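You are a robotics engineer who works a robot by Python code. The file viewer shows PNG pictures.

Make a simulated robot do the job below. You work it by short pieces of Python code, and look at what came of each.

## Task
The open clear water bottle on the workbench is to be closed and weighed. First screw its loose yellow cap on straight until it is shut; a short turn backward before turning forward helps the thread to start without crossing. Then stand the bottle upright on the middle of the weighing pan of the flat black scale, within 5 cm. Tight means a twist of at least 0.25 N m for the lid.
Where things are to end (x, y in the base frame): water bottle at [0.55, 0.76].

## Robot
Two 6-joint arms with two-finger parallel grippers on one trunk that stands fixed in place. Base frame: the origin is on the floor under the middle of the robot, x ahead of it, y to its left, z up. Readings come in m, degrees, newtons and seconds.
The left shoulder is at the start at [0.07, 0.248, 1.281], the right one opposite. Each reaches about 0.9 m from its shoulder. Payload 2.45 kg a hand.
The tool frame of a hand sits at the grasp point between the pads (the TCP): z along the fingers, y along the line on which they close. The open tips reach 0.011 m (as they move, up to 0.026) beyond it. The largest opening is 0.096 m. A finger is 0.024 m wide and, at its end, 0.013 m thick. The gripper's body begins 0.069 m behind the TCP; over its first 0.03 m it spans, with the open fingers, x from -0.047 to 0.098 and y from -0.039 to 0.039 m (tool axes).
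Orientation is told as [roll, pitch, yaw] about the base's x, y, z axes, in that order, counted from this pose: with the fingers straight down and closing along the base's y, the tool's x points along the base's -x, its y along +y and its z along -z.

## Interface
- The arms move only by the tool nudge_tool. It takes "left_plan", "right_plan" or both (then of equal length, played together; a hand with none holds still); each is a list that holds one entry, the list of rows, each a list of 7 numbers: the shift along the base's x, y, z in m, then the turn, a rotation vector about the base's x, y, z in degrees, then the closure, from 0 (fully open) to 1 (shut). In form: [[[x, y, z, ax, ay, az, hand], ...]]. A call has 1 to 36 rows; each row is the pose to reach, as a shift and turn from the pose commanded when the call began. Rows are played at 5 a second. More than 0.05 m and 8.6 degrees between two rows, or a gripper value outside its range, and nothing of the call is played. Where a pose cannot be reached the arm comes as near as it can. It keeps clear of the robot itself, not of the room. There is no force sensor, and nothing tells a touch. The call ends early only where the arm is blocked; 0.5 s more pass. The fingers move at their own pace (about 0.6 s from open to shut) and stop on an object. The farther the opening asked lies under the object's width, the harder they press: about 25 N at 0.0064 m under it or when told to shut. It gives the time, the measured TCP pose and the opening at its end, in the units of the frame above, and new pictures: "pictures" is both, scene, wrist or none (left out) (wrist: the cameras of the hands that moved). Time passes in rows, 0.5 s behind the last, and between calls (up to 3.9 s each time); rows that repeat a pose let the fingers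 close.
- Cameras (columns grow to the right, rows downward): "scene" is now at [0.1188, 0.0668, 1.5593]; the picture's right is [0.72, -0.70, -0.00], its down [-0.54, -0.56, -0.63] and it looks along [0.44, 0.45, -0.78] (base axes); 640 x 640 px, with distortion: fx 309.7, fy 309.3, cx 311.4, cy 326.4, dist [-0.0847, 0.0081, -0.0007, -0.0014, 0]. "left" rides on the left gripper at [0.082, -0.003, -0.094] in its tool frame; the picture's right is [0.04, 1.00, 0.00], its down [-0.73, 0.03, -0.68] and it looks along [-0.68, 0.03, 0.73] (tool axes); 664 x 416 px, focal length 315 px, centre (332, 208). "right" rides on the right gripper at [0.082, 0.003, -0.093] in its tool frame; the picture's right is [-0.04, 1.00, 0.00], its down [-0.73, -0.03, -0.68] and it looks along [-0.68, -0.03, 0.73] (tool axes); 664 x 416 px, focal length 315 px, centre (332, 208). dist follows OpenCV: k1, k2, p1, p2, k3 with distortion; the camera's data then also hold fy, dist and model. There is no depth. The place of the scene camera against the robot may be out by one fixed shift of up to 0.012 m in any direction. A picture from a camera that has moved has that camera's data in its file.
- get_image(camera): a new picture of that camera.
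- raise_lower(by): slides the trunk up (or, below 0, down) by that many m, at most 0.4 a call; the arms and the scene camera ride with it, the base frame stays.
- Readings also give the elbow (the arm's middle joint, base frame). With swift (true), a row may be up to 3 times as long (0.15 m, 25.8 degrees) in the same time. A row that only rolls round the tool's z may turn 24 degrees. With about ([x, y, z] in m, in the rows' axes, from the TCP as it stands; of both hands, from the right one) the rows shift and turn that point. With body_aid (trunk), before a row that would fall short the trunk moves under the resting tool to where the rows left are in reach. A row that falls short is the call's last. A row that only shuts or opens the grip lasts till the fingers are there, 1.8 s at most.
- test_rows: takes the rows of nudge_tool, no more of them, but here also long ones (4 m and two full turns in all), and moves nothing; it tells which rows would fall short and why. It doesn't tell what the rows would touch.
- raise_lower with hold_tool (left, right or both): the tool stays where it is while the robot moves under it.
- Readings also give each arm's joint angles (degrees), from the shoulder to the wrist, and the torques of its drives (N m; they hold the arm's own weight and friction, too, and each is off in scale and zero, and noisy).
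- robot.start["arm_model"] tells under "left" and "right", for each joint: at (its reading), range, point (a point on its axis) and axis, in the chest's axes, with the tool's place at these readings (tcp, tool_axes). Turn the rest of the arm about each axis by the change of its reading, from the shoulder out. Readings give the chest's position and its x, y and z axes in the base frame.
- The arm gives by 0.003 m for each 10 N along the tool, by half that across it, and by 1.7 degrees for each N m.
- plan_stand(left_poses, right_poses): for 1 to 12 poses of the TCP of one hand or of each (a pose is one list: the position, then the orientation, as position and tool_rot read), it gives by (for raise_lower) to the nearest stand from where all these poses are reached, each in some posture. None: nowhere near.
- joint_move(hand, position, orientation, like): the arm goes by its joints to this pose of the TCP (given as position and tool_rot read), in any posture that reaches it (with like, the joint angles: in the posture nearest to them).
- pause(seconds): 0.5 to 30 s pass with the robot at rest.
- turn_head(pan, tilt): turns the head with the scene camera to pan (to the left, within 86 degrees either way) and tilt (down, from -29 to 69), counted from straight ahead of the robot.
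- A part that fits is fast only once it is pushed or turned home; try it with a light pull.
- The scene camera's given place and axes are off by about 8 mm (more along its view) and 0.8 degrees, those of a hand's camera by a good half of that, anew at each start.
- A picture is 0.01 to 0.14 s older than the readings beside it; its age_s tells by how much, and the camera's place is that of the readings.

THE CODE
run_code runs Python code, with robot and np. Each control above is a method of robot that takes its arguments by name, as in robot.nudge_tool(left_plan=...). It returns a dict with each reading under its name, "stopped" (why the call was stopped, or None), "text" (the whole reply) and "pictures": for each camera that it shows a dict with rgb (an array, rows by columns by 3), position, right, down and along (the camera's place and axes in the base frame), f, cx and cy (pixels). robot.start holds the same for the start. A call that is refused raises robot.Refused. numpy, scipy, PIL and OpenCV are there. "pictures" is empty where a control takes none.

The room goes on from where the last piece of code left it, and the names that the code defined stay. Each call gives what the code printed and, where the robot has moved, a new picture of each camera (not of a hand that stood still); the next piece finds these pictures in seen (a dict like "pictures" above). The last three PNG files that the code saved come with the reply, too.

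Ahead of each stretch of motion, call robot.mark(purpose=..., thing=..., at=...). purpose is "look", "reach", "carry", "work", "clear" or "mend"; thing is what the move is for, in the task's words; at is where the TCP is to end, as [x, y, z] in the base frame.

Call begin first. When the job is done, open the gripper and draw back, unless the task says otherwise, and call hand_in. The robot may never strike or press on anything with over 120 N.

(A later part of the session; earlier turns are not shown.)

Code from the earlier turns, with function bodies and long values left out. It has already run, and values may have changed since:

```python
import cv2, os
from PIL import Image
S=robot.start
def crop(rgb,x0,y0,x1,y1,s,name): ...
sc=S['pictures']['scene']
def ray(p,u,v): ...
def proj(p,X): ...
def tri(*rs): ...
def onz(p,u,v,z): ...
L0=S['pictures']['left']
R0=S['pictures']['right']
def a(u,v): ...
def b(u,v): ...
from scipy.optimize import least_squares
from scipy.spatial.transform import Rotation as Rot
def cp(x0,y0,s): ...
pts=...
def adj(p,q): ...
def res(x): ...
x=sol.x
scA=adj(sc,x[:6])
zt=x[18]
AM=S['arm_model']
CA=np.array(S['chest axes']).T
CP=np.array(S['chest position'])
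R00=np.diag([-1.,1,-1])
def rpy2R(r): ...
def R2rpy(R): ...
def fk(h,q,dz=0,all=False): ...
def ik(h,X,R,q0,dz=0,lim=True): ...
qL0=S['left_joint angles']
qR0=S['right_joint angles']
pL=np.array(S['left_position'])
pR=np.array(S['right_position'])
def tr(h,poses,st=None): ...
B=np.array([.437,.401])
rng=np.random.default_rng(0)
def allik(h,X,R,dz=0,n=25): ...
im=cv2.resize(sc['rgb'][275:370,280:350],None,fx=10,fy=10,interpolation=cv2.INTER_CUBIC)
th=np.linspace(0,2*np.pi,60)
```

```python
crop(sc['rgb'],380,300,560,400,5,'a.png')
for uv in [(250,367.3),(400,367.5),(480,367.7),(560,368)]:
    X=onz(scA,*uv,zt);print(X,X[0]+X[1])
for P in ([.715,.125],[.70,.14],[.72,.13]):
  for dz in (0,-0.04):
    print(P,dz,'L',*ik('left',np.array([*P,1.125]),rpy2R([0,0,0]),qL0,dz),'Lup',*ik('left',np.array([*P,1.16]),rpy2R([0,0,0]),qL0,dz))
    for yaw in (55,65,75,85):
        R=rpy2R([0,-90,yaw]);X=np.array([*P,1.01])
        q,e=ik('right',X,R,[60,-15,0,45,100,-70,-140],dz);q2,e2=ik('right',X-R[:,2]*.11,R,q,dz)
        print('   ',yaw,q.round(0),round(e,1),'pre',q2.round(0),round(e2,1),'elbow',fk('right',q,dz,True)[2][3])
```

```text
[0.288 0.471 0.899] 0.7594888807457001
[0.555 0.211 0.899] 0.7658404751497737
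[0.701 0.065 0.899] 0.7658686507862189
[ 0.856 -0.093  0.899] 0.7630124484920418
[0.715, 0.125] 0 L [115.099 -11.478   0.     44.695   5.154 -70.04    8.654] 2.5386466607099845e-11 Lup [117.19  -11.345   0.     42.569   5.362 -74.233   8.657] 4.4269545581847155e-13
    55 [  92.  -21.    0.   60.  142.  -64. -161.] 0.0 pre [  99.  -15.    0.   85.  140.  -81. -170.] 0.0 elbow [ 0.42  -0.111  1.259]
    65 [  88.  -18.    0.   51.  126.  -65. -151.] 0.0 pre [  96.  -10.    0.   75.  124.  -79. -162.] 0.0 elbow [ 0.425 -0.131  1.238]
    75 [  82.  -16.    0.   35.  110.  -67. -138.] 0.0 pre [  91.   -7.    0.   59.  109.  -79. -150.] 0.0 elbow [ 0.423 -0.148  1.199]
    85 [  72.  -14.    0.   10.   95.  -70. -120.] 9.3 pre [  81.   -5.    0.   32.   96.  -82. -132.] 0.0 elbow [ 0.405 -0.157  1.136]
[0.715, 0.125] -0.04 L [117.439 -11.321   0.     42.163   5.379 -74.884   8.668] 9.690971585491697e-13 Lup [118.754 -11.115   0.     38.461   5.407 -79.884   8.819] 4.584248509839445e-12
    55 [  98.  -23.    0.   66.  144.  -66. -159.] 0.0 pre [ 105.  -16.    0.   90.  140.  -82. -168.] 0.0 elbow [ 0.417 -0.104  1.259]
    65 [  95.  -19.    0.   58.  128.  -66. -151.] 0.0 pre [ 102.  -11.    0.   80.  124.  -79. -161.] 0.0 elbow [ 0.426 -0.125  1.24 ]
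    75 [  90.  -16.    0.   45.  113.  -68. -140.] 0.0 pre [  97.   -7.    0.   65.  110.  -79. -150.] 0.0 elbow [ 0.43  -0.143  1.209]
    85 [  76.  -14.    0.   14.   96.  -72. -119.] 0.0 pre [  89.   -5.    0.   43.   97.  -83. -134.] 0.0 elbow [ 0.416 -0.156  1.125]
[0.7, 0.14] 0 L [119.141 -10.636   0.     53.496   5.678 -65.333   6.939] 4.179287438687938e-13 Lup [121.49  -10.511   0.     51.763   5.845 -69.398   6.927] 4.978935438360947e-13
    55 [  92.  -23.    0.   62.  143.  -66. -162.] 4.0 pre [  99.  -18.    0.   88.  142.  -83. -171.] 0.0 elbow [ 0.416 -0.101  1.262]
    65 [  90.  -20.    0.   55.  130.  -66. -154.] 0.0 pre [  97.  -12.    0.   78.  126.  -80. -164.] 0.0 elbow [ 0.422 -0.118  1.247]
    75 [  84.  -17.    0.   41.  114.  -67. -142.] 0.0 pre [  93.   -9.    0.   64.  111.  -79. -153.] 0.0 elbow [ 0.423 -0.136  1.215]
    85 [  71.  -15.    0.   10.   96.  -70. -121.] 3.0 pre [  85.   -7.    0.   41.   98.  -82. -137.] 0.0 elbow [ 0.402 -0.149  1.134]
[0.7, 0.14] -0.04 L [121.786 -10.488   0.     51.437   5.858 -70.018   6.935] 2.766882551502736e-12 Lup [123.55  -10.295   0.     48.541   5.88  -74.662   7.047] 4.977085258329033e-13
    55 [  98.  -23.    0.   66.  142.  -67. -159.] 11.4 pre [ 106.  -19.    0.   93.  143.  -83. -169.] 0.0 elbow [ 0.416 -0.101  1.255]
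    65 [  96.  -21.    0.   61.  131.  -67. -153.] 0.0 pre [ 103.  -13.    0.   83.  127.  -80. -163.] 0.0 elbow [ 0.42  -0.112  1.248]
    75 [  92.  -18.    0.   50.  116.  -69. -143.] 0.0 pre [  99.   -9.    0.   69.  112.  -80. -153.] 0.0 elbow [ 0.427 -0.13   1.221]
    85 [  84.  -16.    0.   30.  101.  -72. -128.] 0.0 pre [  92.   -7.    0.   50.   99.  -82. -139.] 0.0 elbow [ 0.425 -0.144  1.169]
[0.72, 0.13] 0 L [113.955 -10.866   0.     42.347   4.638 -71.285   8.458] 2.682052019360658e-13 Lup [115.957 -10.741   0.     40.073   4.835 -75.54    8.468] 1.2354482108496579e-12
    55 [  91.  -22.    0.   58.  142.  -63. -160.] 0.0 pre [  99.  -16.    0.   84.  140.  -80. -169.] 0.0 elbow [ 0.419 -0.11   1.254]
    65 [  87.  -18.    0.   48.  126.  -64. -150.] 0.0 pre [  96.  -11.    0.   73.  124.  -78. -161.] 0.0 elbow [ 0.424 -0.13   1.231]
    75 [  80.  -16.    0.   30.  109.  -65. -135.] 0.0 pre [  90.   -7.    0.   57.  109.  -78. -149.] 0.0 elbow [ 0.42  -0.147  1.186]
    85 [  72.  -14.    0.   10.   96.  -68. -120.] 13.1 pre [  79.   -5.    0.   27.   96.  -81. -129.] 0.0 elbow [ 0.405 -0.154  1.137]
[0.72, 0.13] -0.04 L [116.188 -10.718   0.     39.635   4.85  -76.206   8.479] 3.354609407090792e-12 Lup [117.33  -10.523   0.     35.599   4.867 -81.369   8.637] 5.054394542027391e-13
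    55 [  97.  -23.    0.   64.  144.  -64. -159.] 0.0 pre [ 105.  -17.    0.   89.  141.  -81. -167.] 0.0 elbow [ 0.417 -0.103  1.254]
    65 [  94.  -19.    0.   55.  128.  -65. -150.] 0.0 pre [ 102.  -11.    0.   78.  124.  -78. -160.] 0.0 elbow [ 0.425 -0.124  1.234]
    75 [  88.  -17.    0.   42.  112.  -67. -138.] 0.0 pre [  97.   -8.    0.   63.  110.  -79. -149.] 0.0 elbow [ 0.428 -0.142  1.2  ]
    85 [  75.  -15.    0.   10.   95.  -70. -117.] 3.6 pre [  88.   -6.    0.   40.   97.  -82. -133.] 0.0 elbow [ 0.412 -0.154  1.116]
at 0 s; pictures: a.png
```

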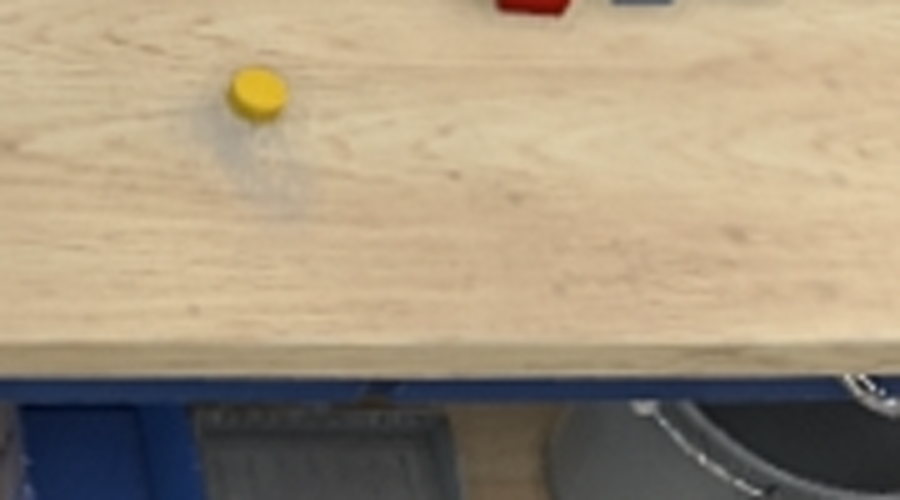

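```python
from scipy.spatial.transform import Slerp
from scipy.interpolate import CubicSpline, PchipInterpolator
cmd={'left':[pL.copy(),rpy2R([0,0,0]),0.0],'right':[pR.copy(),rpy2R([0,0,0]),0.0]}
LOG=[S];last=S
def ease(n):
    t=np.arange(1,n+1)/n;return (1-np.cos(np.pi*t))/2
def line(h,X,R=None,g=None,n=8,frm=None,s=None):
    X0,R0_,g0=frm or cmd[h];R=R0_ if R is None else R;g=g0 if g is None else g
    rv=Rot.from_matrix(R@R0_.T).as_rotvec()
    return [[X0+(np.array(X)-X0)*u,Rot.from_rotvec(rv*u).as_matrix()@R0_,g0+(g-g0)*u] for u in (ease(n) if s is None else s)]
def rows(h,P):
    X0,R0_,_=cmd[h];out=[];prev=np.zeros(3)
    for X,R,g in P:
        rv=Rot.from_matrix(R@R0_.T).as_rotvec();n=np.linalg.norm(rv)
        if n>1e-6:
            alt=rv*(1-2*np.pi/n)
            if np.linalg.norm(alt-prev)<np.linalg.norm(rv-prev):rv=alt
        prev=rv
        out.append([float(v) for v in [*(X-X0),*np.degrees(rv),np.clip(g,0,1)]])
    return [out]
def steps(h,P):
    Q=[cmd[h]]+P
    return max(np.linalg.norm(q[0]-p[0]) for p,q in zip(Q,Q[1:])),max(np.degrees(Rot.from_matrix(q[1]@p[1].T).magnitude()) for p,q in zip(Q,Q[1:]))
def go(L=None,R=None,test=False,pictures='both',**kw):
    global last
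    n=max(len(L or []),len(R or []));args={}
    for h,P in(('left',L),('right',R)):
        if P:
            P=P+[P[-1]]*(n-len(P));args[h+'_plan']=rows(h,P)
            if test:print(h,len(P),steps(h,P))
    if test:
        print(robot.test_rows(**args)['text']);return
    r=robot.nudge_tool(pictures=pictures,**args,**kw)
    for h,P in(('left',L),('right',R)):
        if P:cmd[h]=[P[-1][0].copy(),P[-1][1].copy(),P[-1][2]]
    last=r;LOG.append(r);print(r['text'])
    for h in cmd:print(h,'meas-cmd mm',(np.array(r[h+'_position'])-cmd[h][0])*1000)
    return r
def G(w):return 1-w/0.096
P=line('left',[.437,.401,1.165],g=G(.056),n=7)
robot.mark(purpose='reach',thing='water bottle',at=[.437,.401,1.118])
r1=go(L=P)
crop(r1['pictures']['left']['rgb'],182,40,482,300,4,'a.png')
```

```text
time_s: 3.1
left_position: [0.4344, 0.4013, 1.1665]
left_tool_rot: [0.1, 0.2, -0.1]
left_width: 0.0563
left_joint angles: [162.9, 37.6, 0.0, 119.7, -48.7, -50.9, 23.0]
left_joint torques: [12.37, -10.1, 0.08, -5.23, 0.09, -0.2, 0.11]
left_elbow: [0.1883, 0.4751, 1.5556]
right_position: [0.6797, -0.2471, 1.1897]
right_tool_rot: [-0.1, 0.0, 0.0]
right_width: 0.0961
right_joint angles: [129.9, 0.0, 0.0, 64.1, -0.1, -65.7, 0.1]
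right_joint torques: [33.28, 1.33, -1.37, -9.15, 0.11, 0.06, 0.25]
right_elbow: [0.3806, -0.2455, 1.4983]
left joints allow a turn about the tool's z of: [190.0, -150.0]
trunk travel left (down, up): [-0.765, 0.075]
chest position: [0.004, 0.0011, 1.2804]
chest axes: [[1.0, 0.0, -0.0038], [0.0, 1.0, -0.001], [0.0038, 0.001, 1.0]]
head pan, tilt: [45.9, 50.9]
left meas-cmd mm [-2.6  0.3  1.5]
right meas-cmd mm [-0.5  0.   0. ]
at 3 s; pictures: scene, left, a.png
```

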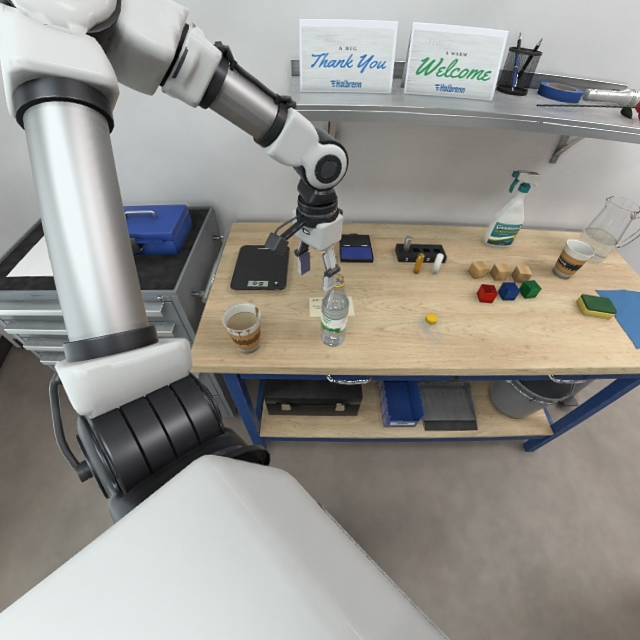

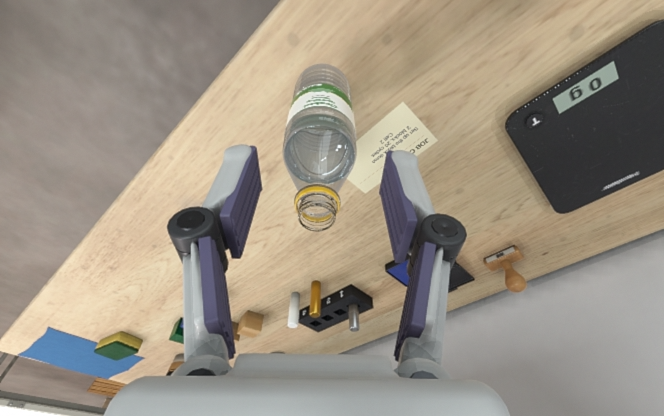

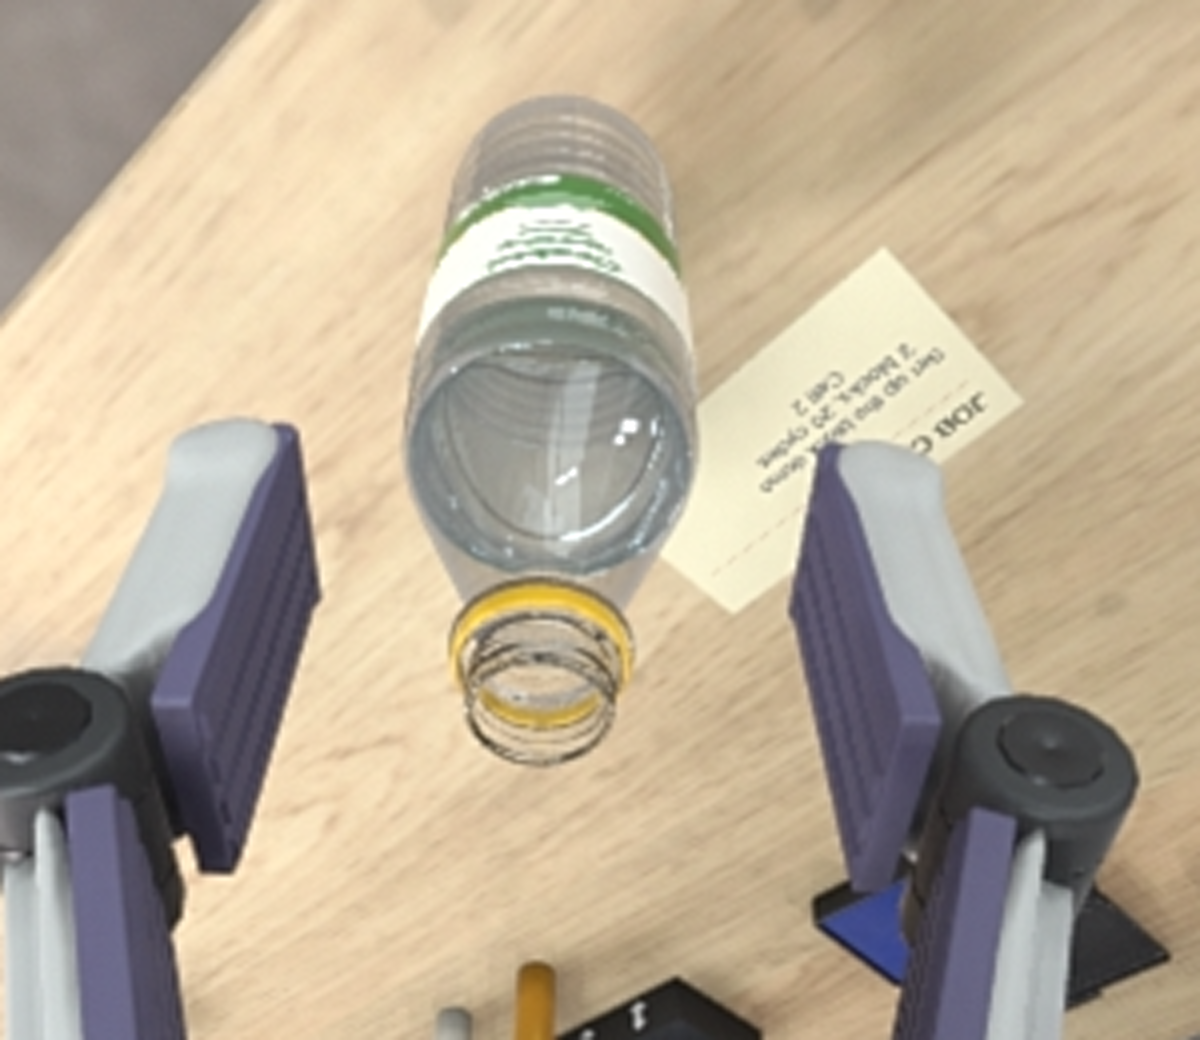

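```python
s1=r1['pictures']['scene'];L1=r1['pictures']['left']
s1b=robot.get_image(camera='scene')['pictures']['scene'];L1b=robot.get_image(camera='left')['pictures']['left']
print(np.abs(L1b['rgb'].astype(int)-L1['rgb']).mean(), {k:v for k,v in L1b.items() if k!='rgb'})
d=np.abs(s1b['rgb'].astype(int)-sc['rgb']).max(2)
Image.fromarray(np.clip(d*3,0,255).astype(np.uint8)).save('a.png')
crop(s1b['rgb'],280,240,380,370,8,'b.png')
crop(L1b['rgb'],277,165,357,245,12,'c.png')
```

```text
5.824409416512203 {'position': array([0.354, 0.398, 1.262]), 'right': array([-0.039,  0.999,  0.001]), 'down': array([0.736, 0.028, 0.677]), 'along': array([ 0.676,  0.027, -0.736]), 'f': 315.1, 'cx': 332.0, 'cy': 208.0, 'age_s': 0.041}
at 3 s; pictures: a.png, b.png, c.png
```

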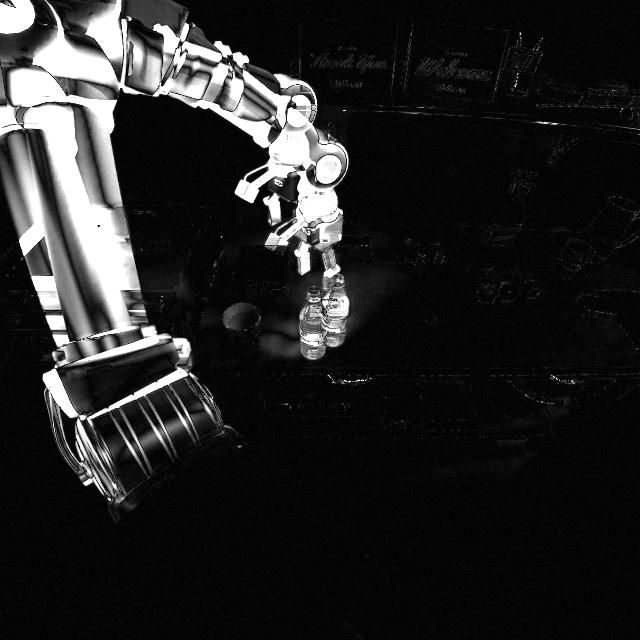

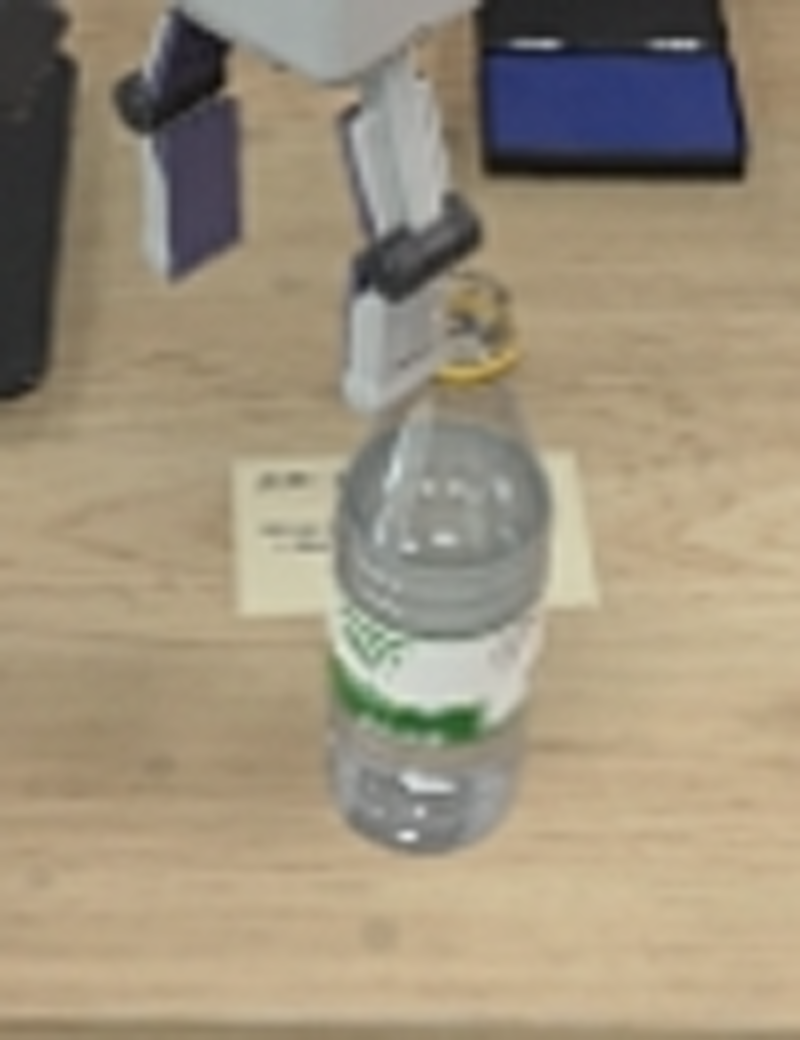

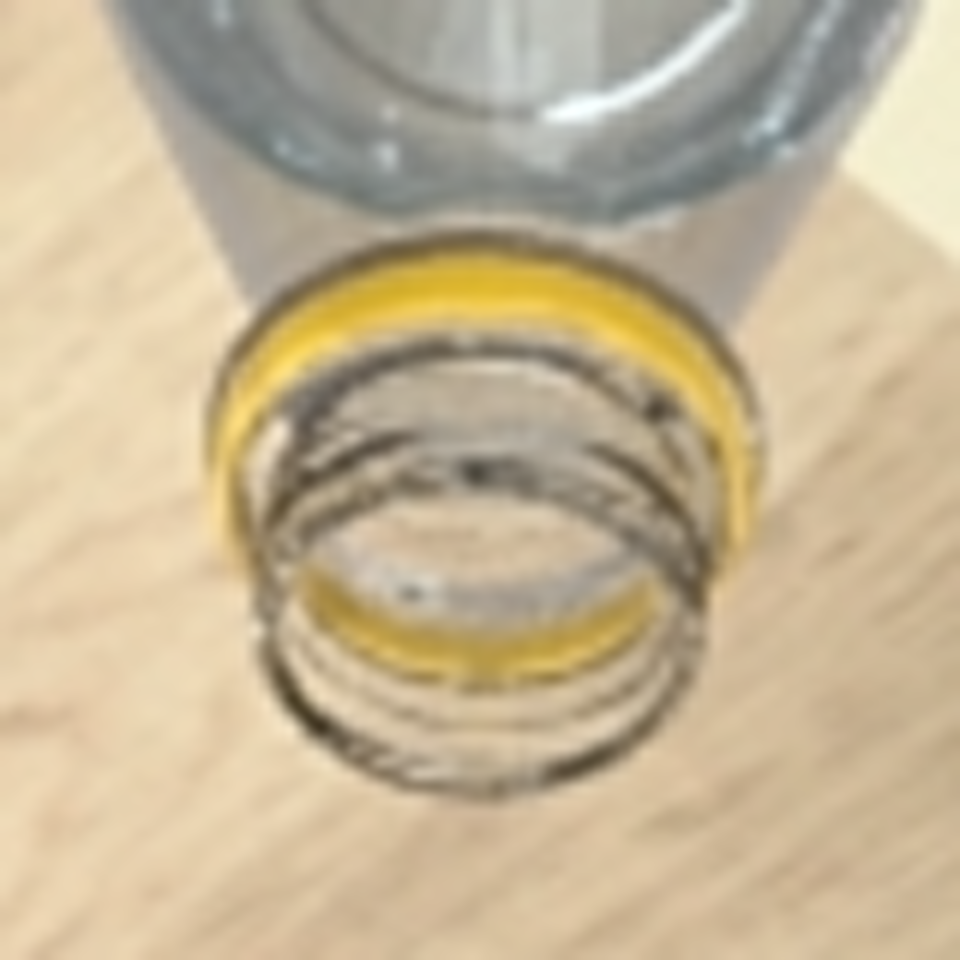

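```python
np.set_printoptions(precision=4,suppress=True,linewidth=150)
def toolpose(r,h):return np.array(r[h+'_position']),rpy2R(r[h+'_tool_rot'])
def view(r,c,pic=None):
    p=dict(pic or r['pictures'][c]);p['cam']=c
    for k in('position','right','down','along'):p[k]=np.array(p[k],float)
    if c!='scene':p['T']=toolpose(r,c)
    return p
CAL={'scene':x[:6].copy(),'left':np.zeros(6),'right':np.zeros(6)};ZT=zt
def cal(p,C=None):
    q=(C or CAL)[p['cam']]
    if p['cam']=='scene':return adj(p,q)
    R=p['T'][1];return adj(p,np.r_[R@q[:3],R@q[3:]])
V={'s0':view(S,'scene'),'l0':view(S,'left'),'r0':view(S,'right'),'l1':view(r1,'left'),'s1':view(r1,'scene')}
def ortho(p,z,x0,x1,y0,y1,res=0.001):
    xs=np.arange(x0,x1,res);ys=np.arange(y0,y1,res);XX,YY=np.meshgrid(xs,ys)
    P=np.c_[XX.ravel(),YY.ravel(),np.full(XX.size,z)]
    uv=proj(p,P);uv[(P-p['position'])@p['along']<0.02]=-1
    uv=uv.reshape(*XX.shape,2).astype(np.float32)
    return cv2.remap(p['rgb'],uv[...,0],uv[...,1],cv2.INTER_CUBIC),uv
def woodmask(o):
    o=o.astype(int);r,g,b=o[...,0],o[...,1],o[...,2]
    return (r>130)&(r-b>22)&(r-b<95)&(r>=g-6)&(g>b+8)
def match(a_,b_,box=(.2,1.1,-.1,1.0),res=.001,hw=22,srch=8,thr=.6,stride=24):
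    pa,pb=cal(V[a_]),cal(V[b_]);oa,ua=ortho(pa,ZT,*box,res);ob,ub=ortho(pb,ZT,*box,res)
    def f(o):
        g=cv2.cvtColor(o,cv2.COLOR_RGB2GRAY).astype(np.float32);return cv2.GaussianBlur(g,(0,0),1.2)-cv2.GaussianBlur(g,(0,0),7)
    ga,gb=f(oa),f(ob);k=np.ones((15,15),np.uint8)
    ma=cv2.erode(cv2.morphologyEx(woodmask(oa).astype(np.uint8),cv2.MORPH_CLOSE,np.ones((3,3),np.uint8)),k);mb=cv2.erode(cv2.morphologyEx(woodmask(ob).astype(np.uint8),cv2.MORPH_CLOSE,np.ones((3,3),np.uint8)),k)
    out=[];m=hw+srch
    for i in range(m,ga.shape[0]-m,stride):
        for j in range(m,ga.shape[1]-m,stride):
            if ma[i-hw:i+hw+1,j-hw:j+hw+1].min()==0 or mb[i-hw:i+hw+1,j-hw:j+hw+1].min()==0:continue
            c=cv2.matchTemplate(gb[i-m:i+m+1,j-m:j+m+1],ga[i-hw:i+hw+1,j-hw:j+hw+1],cv2.TM_CCOEFF_NORMED)
            u,v=np.unravel_index(c.argmax(),c.shape)
            if c[u,v]<thr or min(u,v)==0 or max(u,v)==2*srch:continue
            g=np.array([c[u,v+1]-c[u,v-1],c[u+1,v]-c[u-1,v]])/2
            xy=(c[u+1,v+1]+c[u-1,v-1]-c[u+1,v-1]-c[u-1,v+1])/4
            H=np.array([[c[u,v+1]+c[u,v-1]-2*c[u,v],xy],[xy,c[u+1,v]+c[u-1,v]-2*c[u,v]]])
            if np.linalg.eigvalsh(H).max()>-0.004:continue
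            dd=-np.linalg.solve(H,g)
            if np.abs(dd).max()>1:continue
            Xa=np.array([box[0]+j*res,box[2]+i*res,ZT]);Xb=Xa+res*np.array([v-srch+dd[0],u-srch+dd[1],0])
            out.append([*proj(pa,Xa)[0],*proj(pb,Xb)[0]])
    return np.array(out).reshape(-1,4)
def onzv(p,uv,z):
    uv=np.atleast_2d(uv).astype(float)
    if 'dist' in p:
        K=np.array([[p['f'],0,p['cx']],[0,p['fy'],p['cy']],[0,0,1]]);xy=cv2.undistortPoints(uv[:,None,:].copy(),K,np.array(p['dist'],float))[:,0]
    else:xy=(uv-[p['cx'],p['cy']])/p['f']
    d=xy[:,:1]*p['right']+xy[:,1:]*p['down']+p['along']
    return p['position']+d*((z-p['position'][2])/d[:,2:])
M={}
for pr in [('l0','l1'),('s0','l0'),('s1','l1')]:
    M[pr]=match(*pr,thr=.55);m=M[pr]
    if len(m):
        dd=onzv(cal(V[pr[0]]),m[:,:2],ZT)-onzv(cal(V[pr[1]]),m[:,2:],ZT);print(pr,len(m),np.median(dd,0),dd.std(0))
Image.fromarray(np.hstack([ortho(cal(V[k]),ZT,.3,.9,.1,.9)[0] for k in('l0','l1')])).save('a.png')
```

```text
('l0', 'l1') 91 [-0.0032  0.0001  0.    ] [0.0005 0.0008 0.    ]
('s0', 'l0') 175 [0.0022 0.0018 0.    ] [0.0009 0.0011 0.    ]
('s1', 'l1') 154 [0.0001 0.0024 0.    ] [0.0011 0.0007 0.    ]
at 3 s; pictures: a.png
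```

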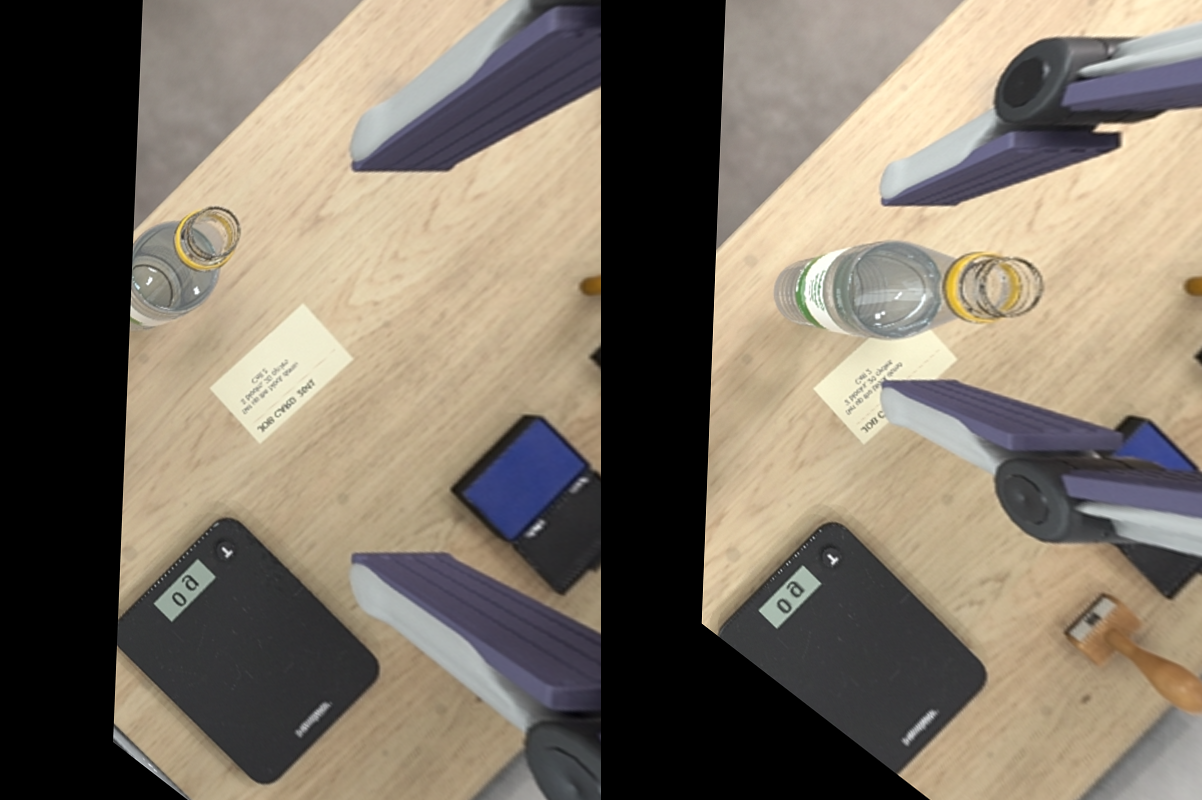

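```python
for k in('l0','l1'):
    p=V[k];X,R=p['T'];print(R.T@(p['position']-X),R.T@p['along'],R.T@p['right'])
PT={n:({{'s':'s0','l':'l0','r':'r0'}[c]:uv for c,uv in o.items()},t) for n,(o,t) in pts.items()}
NOISE={}
def calv(k,C=None,N=None):
    p=cal(V[k],C);N=NOISE if N is None else N
    if k in N:
        q=N[k];Rn=Rot.from_rotvec(q[3:]).as_matrix();X=p['T'][0];o=adj(p,np.r_[0,0,0,q[3:]])
        o['position']=X+q[:3]+Rn@(p['position']-X);o['T']=(X+q[:3],Rn@p['T'][1]);return o
    return p
def totool(p):
    X,R=p['T'];o=dict(p);o['position']=R.T@(p['position']-X)
    for k in('right','down','along'):o[k]=R.T@p[k]
    return o
f1=cp(182,40,4)
FING=[('l1',.0563,[f1(296,427),f1(320,600),f1(822,447),f1(789,612)])]
def BA(extra=None,ne=0,e0=None,sp=.0007,sr=.1):
    global CAL,ZT,NOISE,EX
    hv=[k for k in V if V[k]['cam']!='scene'];nn=len(hv)
    def un(x):
        C={c:x[6*i:6*i+6] for i,c in enumerate(('scene','left','right'))}
        N={k:x[19+6*i:25+6*i] for i,k in enumerate(hv)};return C,x[18],N,x[19+6*nn:]
    def rs(x):
        C,z,N,E=un(x);cs={k:calv(k,C,N) for k in V};r=[]
        for c,(a_,b_) in (('scene',(.007,.5)),('left',(.0028,.3)),('right',(.0028,.3))):r+=[C[c][:3]/a_,np.degrees(C[c][3:])/b_]
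        for k in hv:r+=[N[k][:3]/sp,np.degrees(N[k][3:])/sr]
        for (a_,b_),m in M.items():
            if len(m)>5:r.append((proj(cs[b_],onzv(cs[a_],m[:,:2],z))-m[:,2:]).ravel()/1.0)
        for n,(o,t) in PT.items():
            X=tri(*[ray(cs[k],*uv) for k,uv in o.items()])[0]
            if t=='t':X[2]=z
            for k,uv in o.items():r.append((proj(cs[k],X)[0]-uv)/.7)
        for i,(k,w,uv) in enumerate(FING):
            tz,hx,dw=E[3*i:3*i+3];hy=w/2+dw
            r.append((proj(totool(cs[k]),[[hx,-hy,tz],[-hx,-hy,tz],[hx,hy,tz],[-hx,hy,tz]])-np.array(uv)).ravel()/.7)
            r.append([(hx-.0115)/.001,dw/.0004])
        if extra:r+=extra(cs,z,E[3*len(FING):])
        return np.concatenate(r)
    x0=np.r_[CAL['scene'],CAL['left'],CAL['right'],ZT,np.zeros(6*nn),[.022,.0115,0]*len(FING),e0 if extra else []]
    s=least_squares(rs,x0,loss='soft_l1',x_scale=.001);CAL,ZT,NOISE,EX=un(s.x)
    sd=un(np.sqrt(np.diag(np.linalg.inv(s.jac.T@s.jac))))
    print('cost',s.cost,len(s.fun),'ZT',ZT,sd[1]);print('left',CAL['left'][:3]*1000,np.degrees(CAL['left'][3:]),'sd',sd[0]['left'][:3]*1000,np.degrees(sd[0]['left'][3:]))
    print('right',CAL['right'][:3]*1000,np.degrees(CAL['right'][3:]),'scene',CAL['scene'][:3]*1000,np.degrees(CAL['scene'][3:]))
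    for k in hv:print(k,NOISE[k][:3]*1000,np.degrees(NOISE[k][3:]))
    print('EX',EX,'sd',sd[3])
c1=cp(277,165,12);c2=cp(280,240,8)
BA()
m1=c1(481,626)
X,e=tri(ray(calv('s1'),*c2(462,312)),ray(calv('l1'),*m1));print('mouth now',X,e)
print('mouth before',tri(ray(calv('s0'),*a(454,323)),ray(calv('l0'),*b(213,288))))
```

```text
[ 0.0828 -0.0026 -0.0948] [-0.6782  0.0261  0.7344] [ 0.038   0.9993 -0.0002]
[ 0.0802 -0.0036 -0.0956] [-0.6786  0.0266  0.7339] [0.0405 0.9991 0.0013]
cost 31.069492068522663 978 ZT 0.8993960517518794 0.003875668681238393
left [ 4.1197  4.6319 -1.1925] [-0.0877 -0.1433 -0.2427] sd [1.6229 0.4006 2.7223] [0.103  0.1276 0.1977]
right [0.4542 0.1062 0.5002] [ 0.0854  0.0875 -0.048 ] scene [-8.1564 12.1405 -4.8461] [ 0.194  -0.4687 -0.0366]
l0 [ 0.863  -0.0022  0.671 ] [ 0.0407 -0.0378 -0.0127]
r0 [-0.0281  0.0066 -0.0308] [-0.0094  0.0075  0.0051]
l1 [-0.6162 -0.0653 -0.5129] [-0.0522  0.0175  0.0456]
EX [ 0.018   0.0116 -0.0003] sd [0.0034 0.0003 0.0005]
mouth now [0.5001 0.3985 1.1081] [0.0009, 0.0009]
mouth before (array([0.4336, 0.4065, 1.1103]), [0.0007, 0.0007])
at 3 s; pictures: none, as the robot has not moved
```

```python
def mosaic(items,name,s=10):
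    ims=[]
    for rgb,x0,y0,w,h in items:
        im=cv2.resize(rgb[y0:y0+h,x0:x0+w],None,fx=s,fy=s,interpolation=cv2.INTER_CUBIC);ims.append(im)
    Image.fromarray(np.hstack(ims)).save(name)
mosaic([(L0['rgb'],175,150,50,70),(L0['rgb'],415,155,50,70)],'a.png',12)
mosaic([(L1['rgb'],225,135,50,70),(L1['rgb'],370,140,50,70)],'b.png',12)
mosaic([(R0['rgb'],195,168,50,70),(R0['rgb'],435,160,50,70)],'c.png',12)
```

```text
at 3 s; pictures: a.png, b.png, c.png
```

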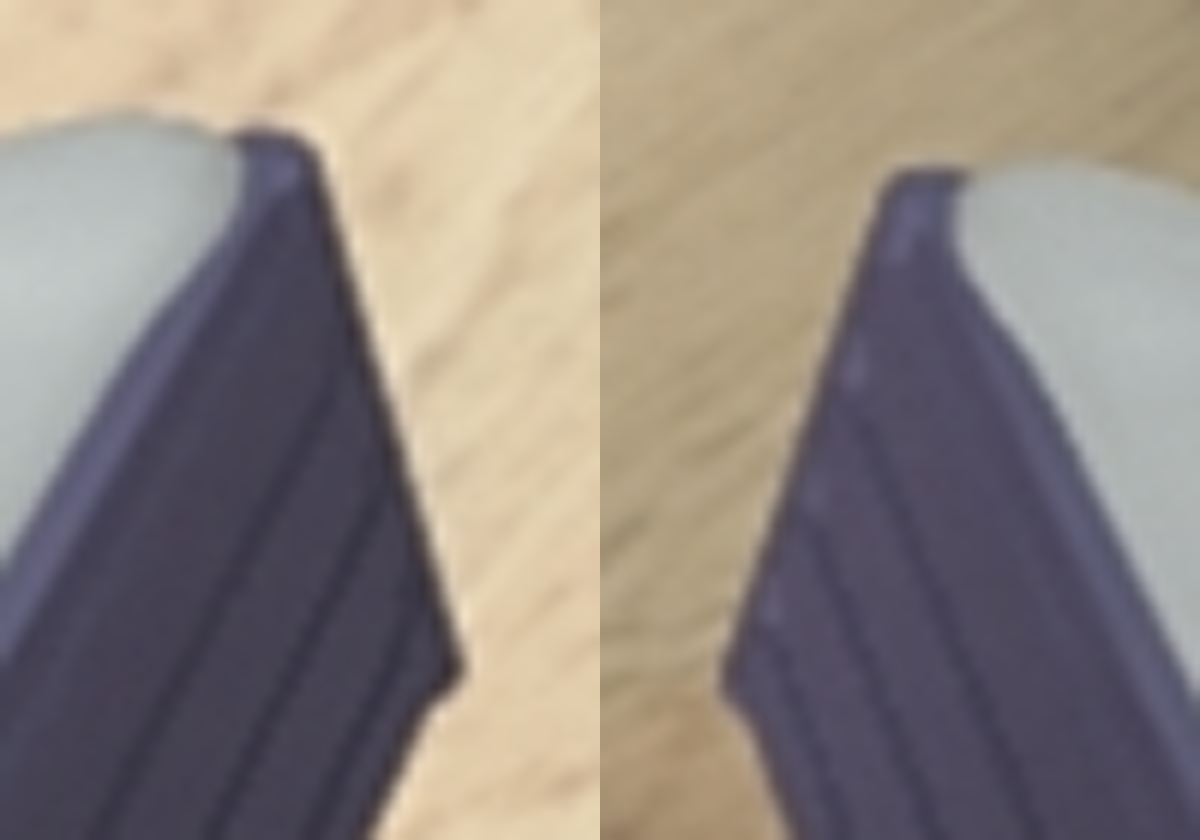

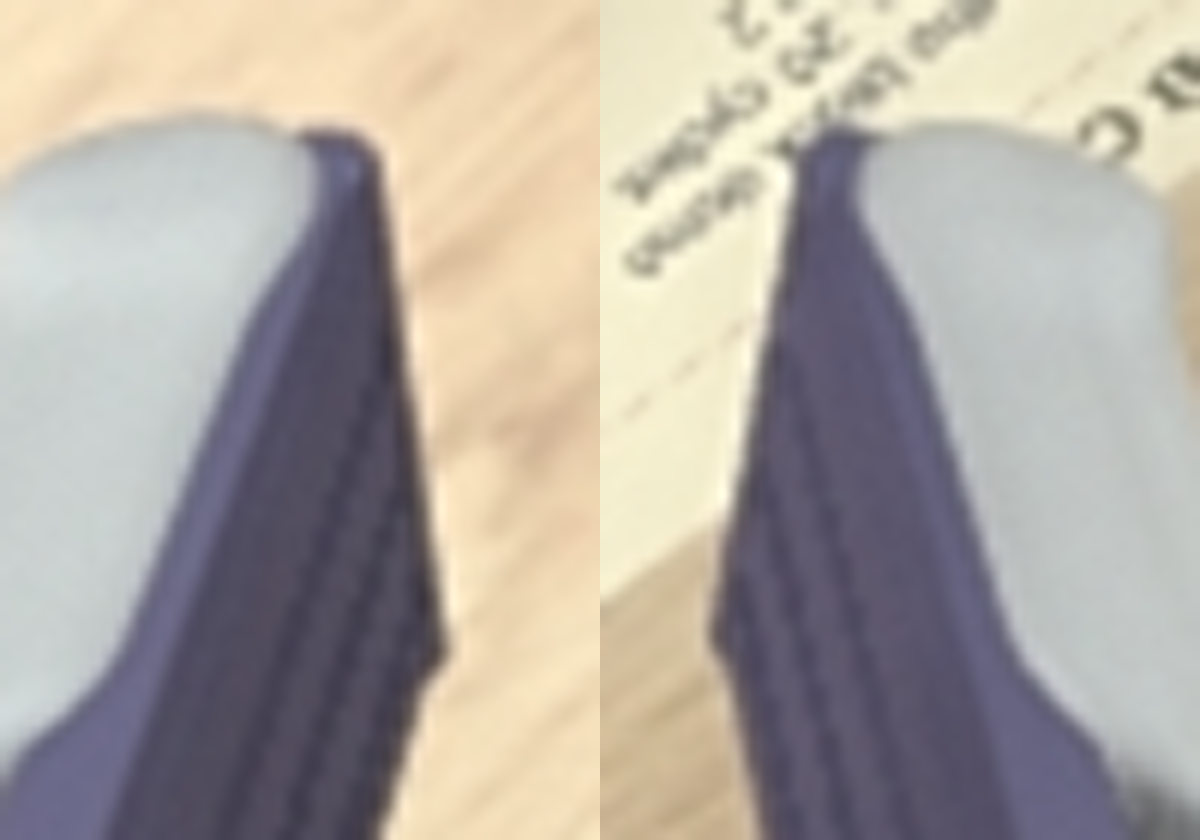

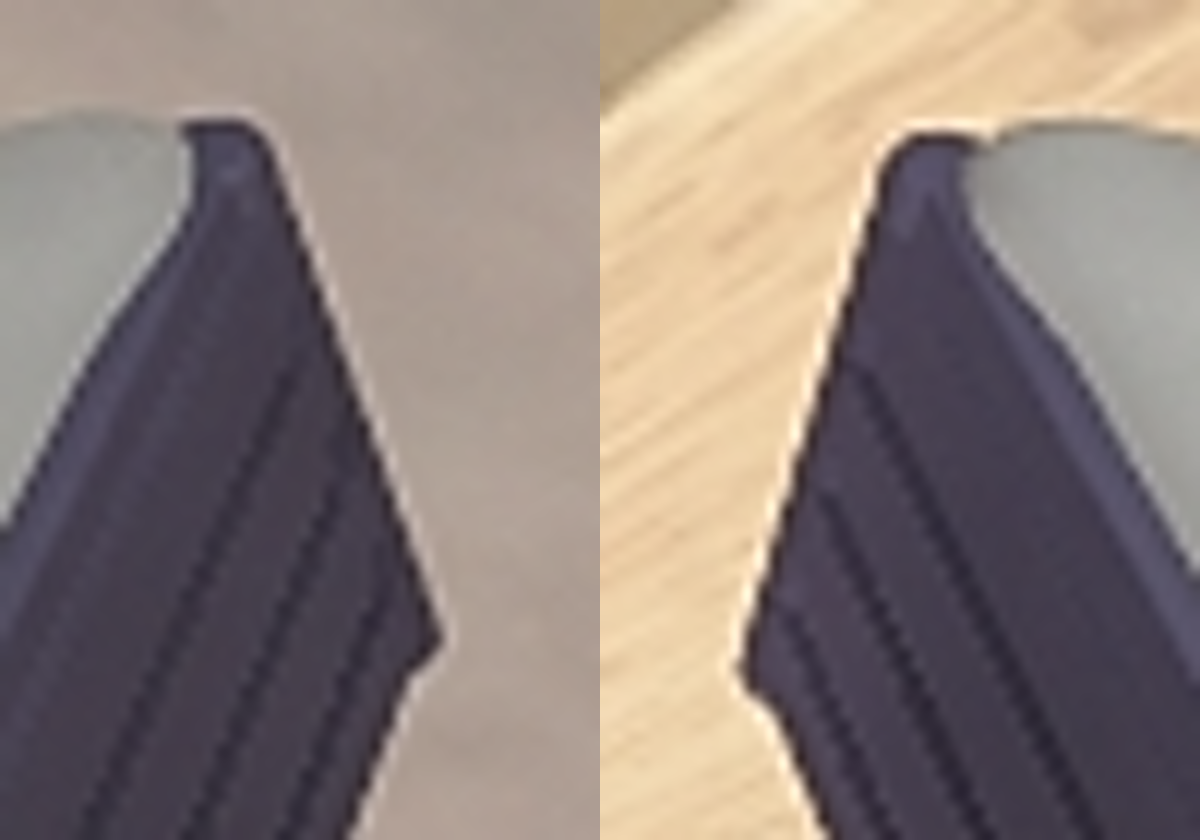

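```python
def mz(x0,y0,x1,y1,s=12,w=50):
    return lambda u,v:cp(x0,y0,s)(u,v) if u<w*s else cp(x1,y1,s)(u-w*s,v)
fa=mz(175,150,415,155);fb=mz(225,135,370,140);fc=mz(195,168,435,160)
FING=[('l0',.096,[fa(316,145),fa(466,672),fa(886,180),fa(720,682)]),
      ('l1',.0563,[fb(378,145),fb(447,652),fb(803,143),fb(710,642)]),
      ('r0',.0961,[fc(268,135),fc(445,640),fc(886,148),fc(738,672)])]
def mount(h):
    sg=1 if h=='left' else -1
    al=np.array([-.6784,.0264*sg,.7342]);al/=np.linalg.norm(al);rt=np.array([.039*sg,1,0]);rt-=al*(al@rt);rt/=np.linalg.norm(rt)
    return np.array([.082,-.003*sg,-.0937]),np.c_[rt,np.cross(al,rt),al]
def view(r,c,pic=None):
    p=dict(pic or r['pictures'][c]);p['cam']=c
    for k in('position','right','down','along'):p[k]=np.array(p[k],float)
    if c!='scene':
        X,R=toolpose(r,c);t,Rm=mount(c)
        R2=Rot.from_matrix(np.c_[p['right'],p['down'],p['along']]@Rm.T).as_matrix();X2=p['position']-R2@t
        p['Tread']=(X,R);p['Tcam']=(X2,R2)
        Ra=Rot.from_matrix([R,R2]).mean().as_matrix();Xa=(X+X2)/2
        p['T']=(Xa,Ra);p['position']=Xa+Ra@t;p['right'],p['down'],p['along']=(Ra@Rm).T
    return p
V={'s0':view(S,'scene'),'l0':view(S,'left'),'r0':view(S,'right'),'l1':view(r1,'left'),'s1':view(r1,'scene')}
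for k in('l0','l1','r0'):print(k,V[k]['Tread'][0],V[k]['Tcam'][0],R2rpy(V[k]['Tread'][1]),R2rpy(V[k]['Tcam'][1]))
def BA(extra=None,e0=(),sp=.0006,sr=.08,quiet=False):
    global CAL,ZT,NOISE,EX,FP
    hv=[k for k in V if V[k]['cam']!='scene'];nn=len(hv);nf=len(FING)+2
    def un(x):
        C={c:x[6*i:6*i+6] for i,c in enumerate(('scene','left','right'))}
        N={k:x[19+6*i:25+6*i] for i,k in enumerate(hv)};E=x[19+6*nn:];return C,x[18],N,E[:nf],E[nf:]
    def rs(x):
        C,z,N,F,E=un(x);cs={k:calv(k,C,N) for k in V};r=[]
        for c,(a_,b_) in (('scene',(.007,.5)),('left',(.003,.3)),('right',(.003,.3))):r+=[C[c][:3]/a_,np.degrees(C[c][3:])/b_]
        for k in hv:r+=[N[k][:3]/sp,np.degrees(N[k][3:])/sr]
        for (a_,b_),m in M.items():
            if len(m)>5:r.append((proj(cs[b_],onzv(cs[a_],m[:,:2],z))-m[:,2:]).ravel()/1.0)
        for n,(o,t) in PT.items():
            X=tri(*[ray(cs[k],*uv) for k,uv in o.items()])[0]
            if t=='t':X[2]=z
            for k,uv in o.items():r.append((proj(cs[k],X)[0]-uv)/.7)
        hx,dw=F[:2];r.append([(hx-.0115)/.001,dw/.0007])
        for i,(k,w,uv) in enumerate(FING):
            tz=F[2+i];hy=w/2+dw
            r.append((proj(totool(cs[k]),[[hx,-hy,tz],[-hx,-hy,tz],[hx,hy,tz],[-hx,hy,tz]])-np.array(uv)).ravel()/.4)
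            if w>.095:r.append([(tz-.0108)/.0005])
        if extra:r+=extra(cs,z,E)
        return np.concatenate(r)
    x0=np.r_[CAL['scene'],CAL['left'],CAL['right'],ZT,np.concatenate([NOISE.get(k,np.zeros(6)) for k in hv]),.0115,0,[.018]*len(FING),e0]
    s=least_squares(rs,x0,loss='soft_l1',x_scale=.001);CAL,ZT,NOISE,FP,EX=un(s.x)
    sd=un(np.sqrt(np.diag(np.linalg.inv(s.jac.T@s.jac))))
    print('cost',s.cost,len(s.fun),'ZT',ZT,sd[1]);print('left',CAL['left'][:3]*1000,np.degrees(CAL['left'][3:]),'sd',sd[0]['left'][:3]*1000,np.degrees(sd[0]['left'][3:]))
    print('right',CAL['right'][:3]*1000,np.degrees(CAL['right'][3:]),'scene',CAL['scene'][:3]*1000,np.degrees(CAL['scene'][3:]))
    for k in hv:print(k,NOISE[k][:3]*1000,np.degrees(NOISE[k][3:]),'pose',calv(k)['T'][0],R2rpy(calv(k)['T'][1]).round(2))
    print('FP',FP,'sd',sd[3]);print('EX',EX,'sd',sd[4])
PT['mouth1']=({'s1':c2(462,312),'l1':m1},None)
BA()
Bm,e=tri(ray(calv('s1'),*c2(462,312)),ray(calv('l1'),*m1));print('mouth now',Bm,e)
print('mouth before',tri(ray(calv('s0'),*a(454,323)),ray(calv('l0'),*b(213,288))))
def overlay(p,x0,y0,w,h,s,circ,name,pts3=()):
    im=cv2.resize(p['rgb'][y0:y0+h,x0:x0+w],None,fx=s,fy=s,interpolation=cv2.INTER_CUBIC).copy()
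    th=np.linspace(0,2*np.pi,49)
    for X,r in circ:
        uv=proj(p,np.c_[X[0]+r*np.cos(th),X[1]+r*np.sin(th),X[2]+0*th])
        for u,v in uv:cv2.circle(im,(int((u-x0+.5)*s),int((v-y0+.5)*s)),2,(255,0,0),-1)
    for X in pts3:
        u,v=proj(p,X)[0];cv2.circle(im,(int((u-x0+.5)*s),int((v-y0+.5)*s)),3,(0,0,255),-1)
    Image.fromarray(im).save(name)
overlay(calv('l1'),260,50,120,200,6,[(Bm,.0128),(Bm-[0,0,.017],.0165),([*Bm[:2],1.04],.032),([*Bm[:2],ZT+.005],.031)],'a.png')
```

```text
l0 [0.4422 0.4716 1.2219] [0.4414 0.4719 1.223 ] [-0.1  0.   0.1] [-0.0814  0.0121  0.0477]
l1 [0.4344 0.4013 1.1665] [0.4362 0.4007 1.1685] [ 0.1  0.2 -0.1] [ 0.0313  0.1745 -0.0085]
r0 [ 0.6802 -0.2471  1.1897] [ 0.6792 -0.2492  1.1887] [-0.1  0.   0. ] [-0.1696  0.102  -0.0548]
cost 34.61992855824811 1000 ZT 0.8989391389854482 0.002311443107969286
left [ 4.36    4.3053 -0.7338] [-0.0708 -0.1341 -0.1406] sd [0.5771 0.3125 0.826 ] [0.0937 0.114  0.1046]
right [ 5.5994 -1.7008  3.2508] [ 0.1229  0.0654 -0.0923] scene [-8.5422 13.0559 -6.4005] [ 0.1953 -0.4243 -0.1486]
l0 [0.2239 0.1073 0.4278] [ 0.0594 -0.0024 -0.0588] pose [0.442  0.4719 1.2229] [-0.03  0.    0.02]
r0 [0.0456 0.0391 0.0556] [-0.0024 -0.0114  0.0046] pose [ 0.6798 -0.2481  1.1892] [-0.14  0.04 -0.02]
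l1 [-0.2308 -0.2003 -0.4679] [-0.0641 -0.0073  0.0586] pose [0.4351 0.4008 1.167 ] [0.   0.18 0.  ]
FP [0.0119 0.0002 0.0108 0.0232 0.0107] sd [0.0001 0.0003 0.0005 0.0006 0.0005]
EX [] sd []
mouth now [0.4991 0.398  1.1071] [0.0008, 0.0008]
mouth before (array([0.4328, 0.4061, 1.1095]), [0.0007, 0.0007])
at 3 s; pictures: a.png
```

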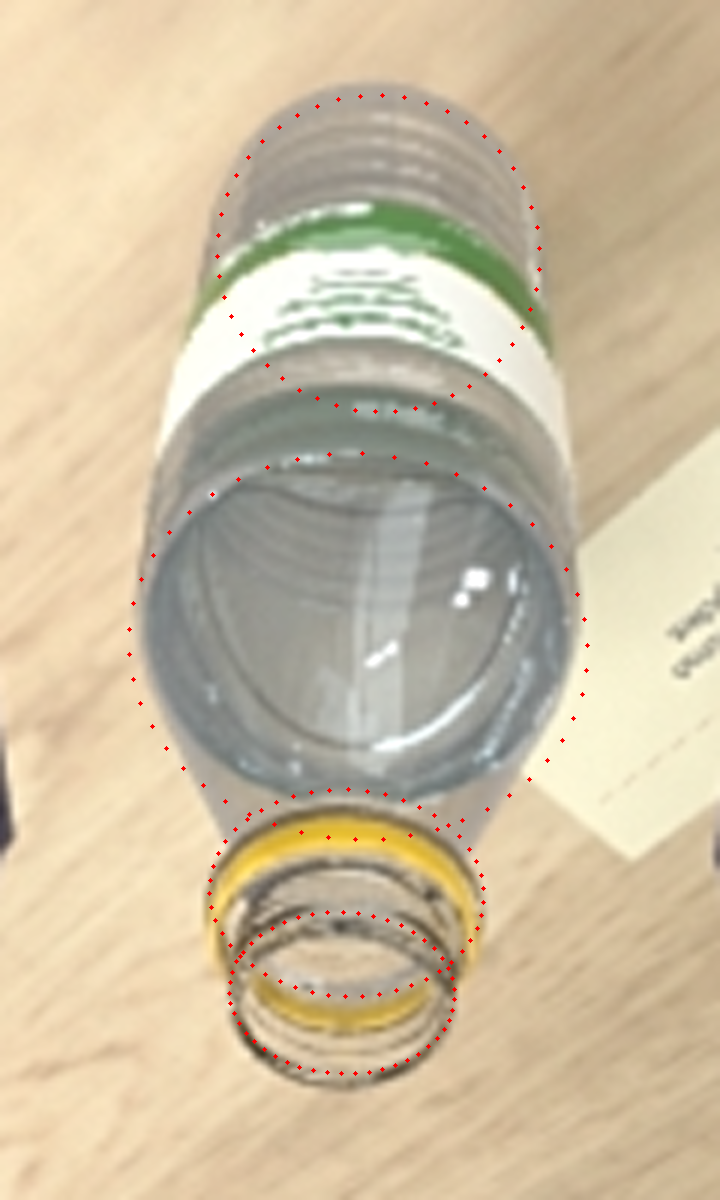

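```python
def spline(h,wps,n,R=None,g=None,rs=None,gs=None):
    X0,R0_,g0=cmd[h];W=np.array([X0]+[np.array(w,float) for w in wps])
    from scipy.special import comb
    t=np.linspace(0,1,400)[:,None];k=len(W)-1
    C=sum(comb(k,i)*t**i*(1-t)**(k-i)*W[i] for i in range(k+1))
    s=np.r_[0,np.cumsum(np.linalg.norm(np.diff(C,axis=0),axis=1))];s/=s[-1]
    u=ease(n);R=R0_ if R is None else R;g=g0 if g is None else g;rv=Rot.from_matrix(R@R0_.T).as_rotvec()
    rs=u if rs is None else rs;gs=u if gs is None else gs
    return [[np.array([np.interp(u[i],s,C[:,j]) for j in range(3)]),Rot.from_rotvec(rv*rs[i]).as_matrix()@R0_,g0+(g-g0)*gs[i]] for i in range(n)]
P=spline('left',[[.497,.398,1.16],[.499,.398,1.1245]],7,g=G(.048))
robot.mark(purpose='reach',thing='water bottle',at=[.499,.398,1.125])
r2=go(L=P)
crop(r2['pictures']['left']['rgb'],232,20,412,240,5,'a.png')
```

```text
time_s: 5.1
left_position: [0.4981, 0.396, 1.1256]
left_tool_rot: [-0.3, 0.0, 0.0]
left_width: 0.0483
left_joint angles: [149.3, 29.4, 0.0, 109.5, -38.0, -42.7, 13.8]
left_joint torques: [15.74, -8.69, 0.29, -5.35, 0.07, -0.15, 0.13]
left_elbow: [0.264, 0.4311, 1.5444]
right_position: [0.6798, -0.2473, 1.1896]
right_tool_rot: [-0.1, 0.0, 0.0]
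right_width: 0.0961
right_joint angles: [130.0, 0.0, 0.0, 64.3, -0.1, -65.6, 0.1]
right_joint torques: [32.25, 1.87, -0.63, -9.5, 0.15, -0.01, 0.12]
right_elbow: [0.3806, -0.2455, 1.4983]
left joints allow a turn about the tool's z of: [180.0, -160.0]
trunk travel left (down, up): [-0.765, 0.075]
chest position: [0.0053, 0.0005, 1.2809]
chest axes: [[1.0, 0.0, -0.0042], [0.0, 1.0, -0.0008], [0.0042, 0.0008, 1.0]]
head pan, tilt: [45.9, 50.9]
left meas-cmd mm [-0.9 -2.   1.1]
right meas-cmd mm [-0.4 -0.2 -0.1]
at 5 s; pictures: scene, left, a.png
```

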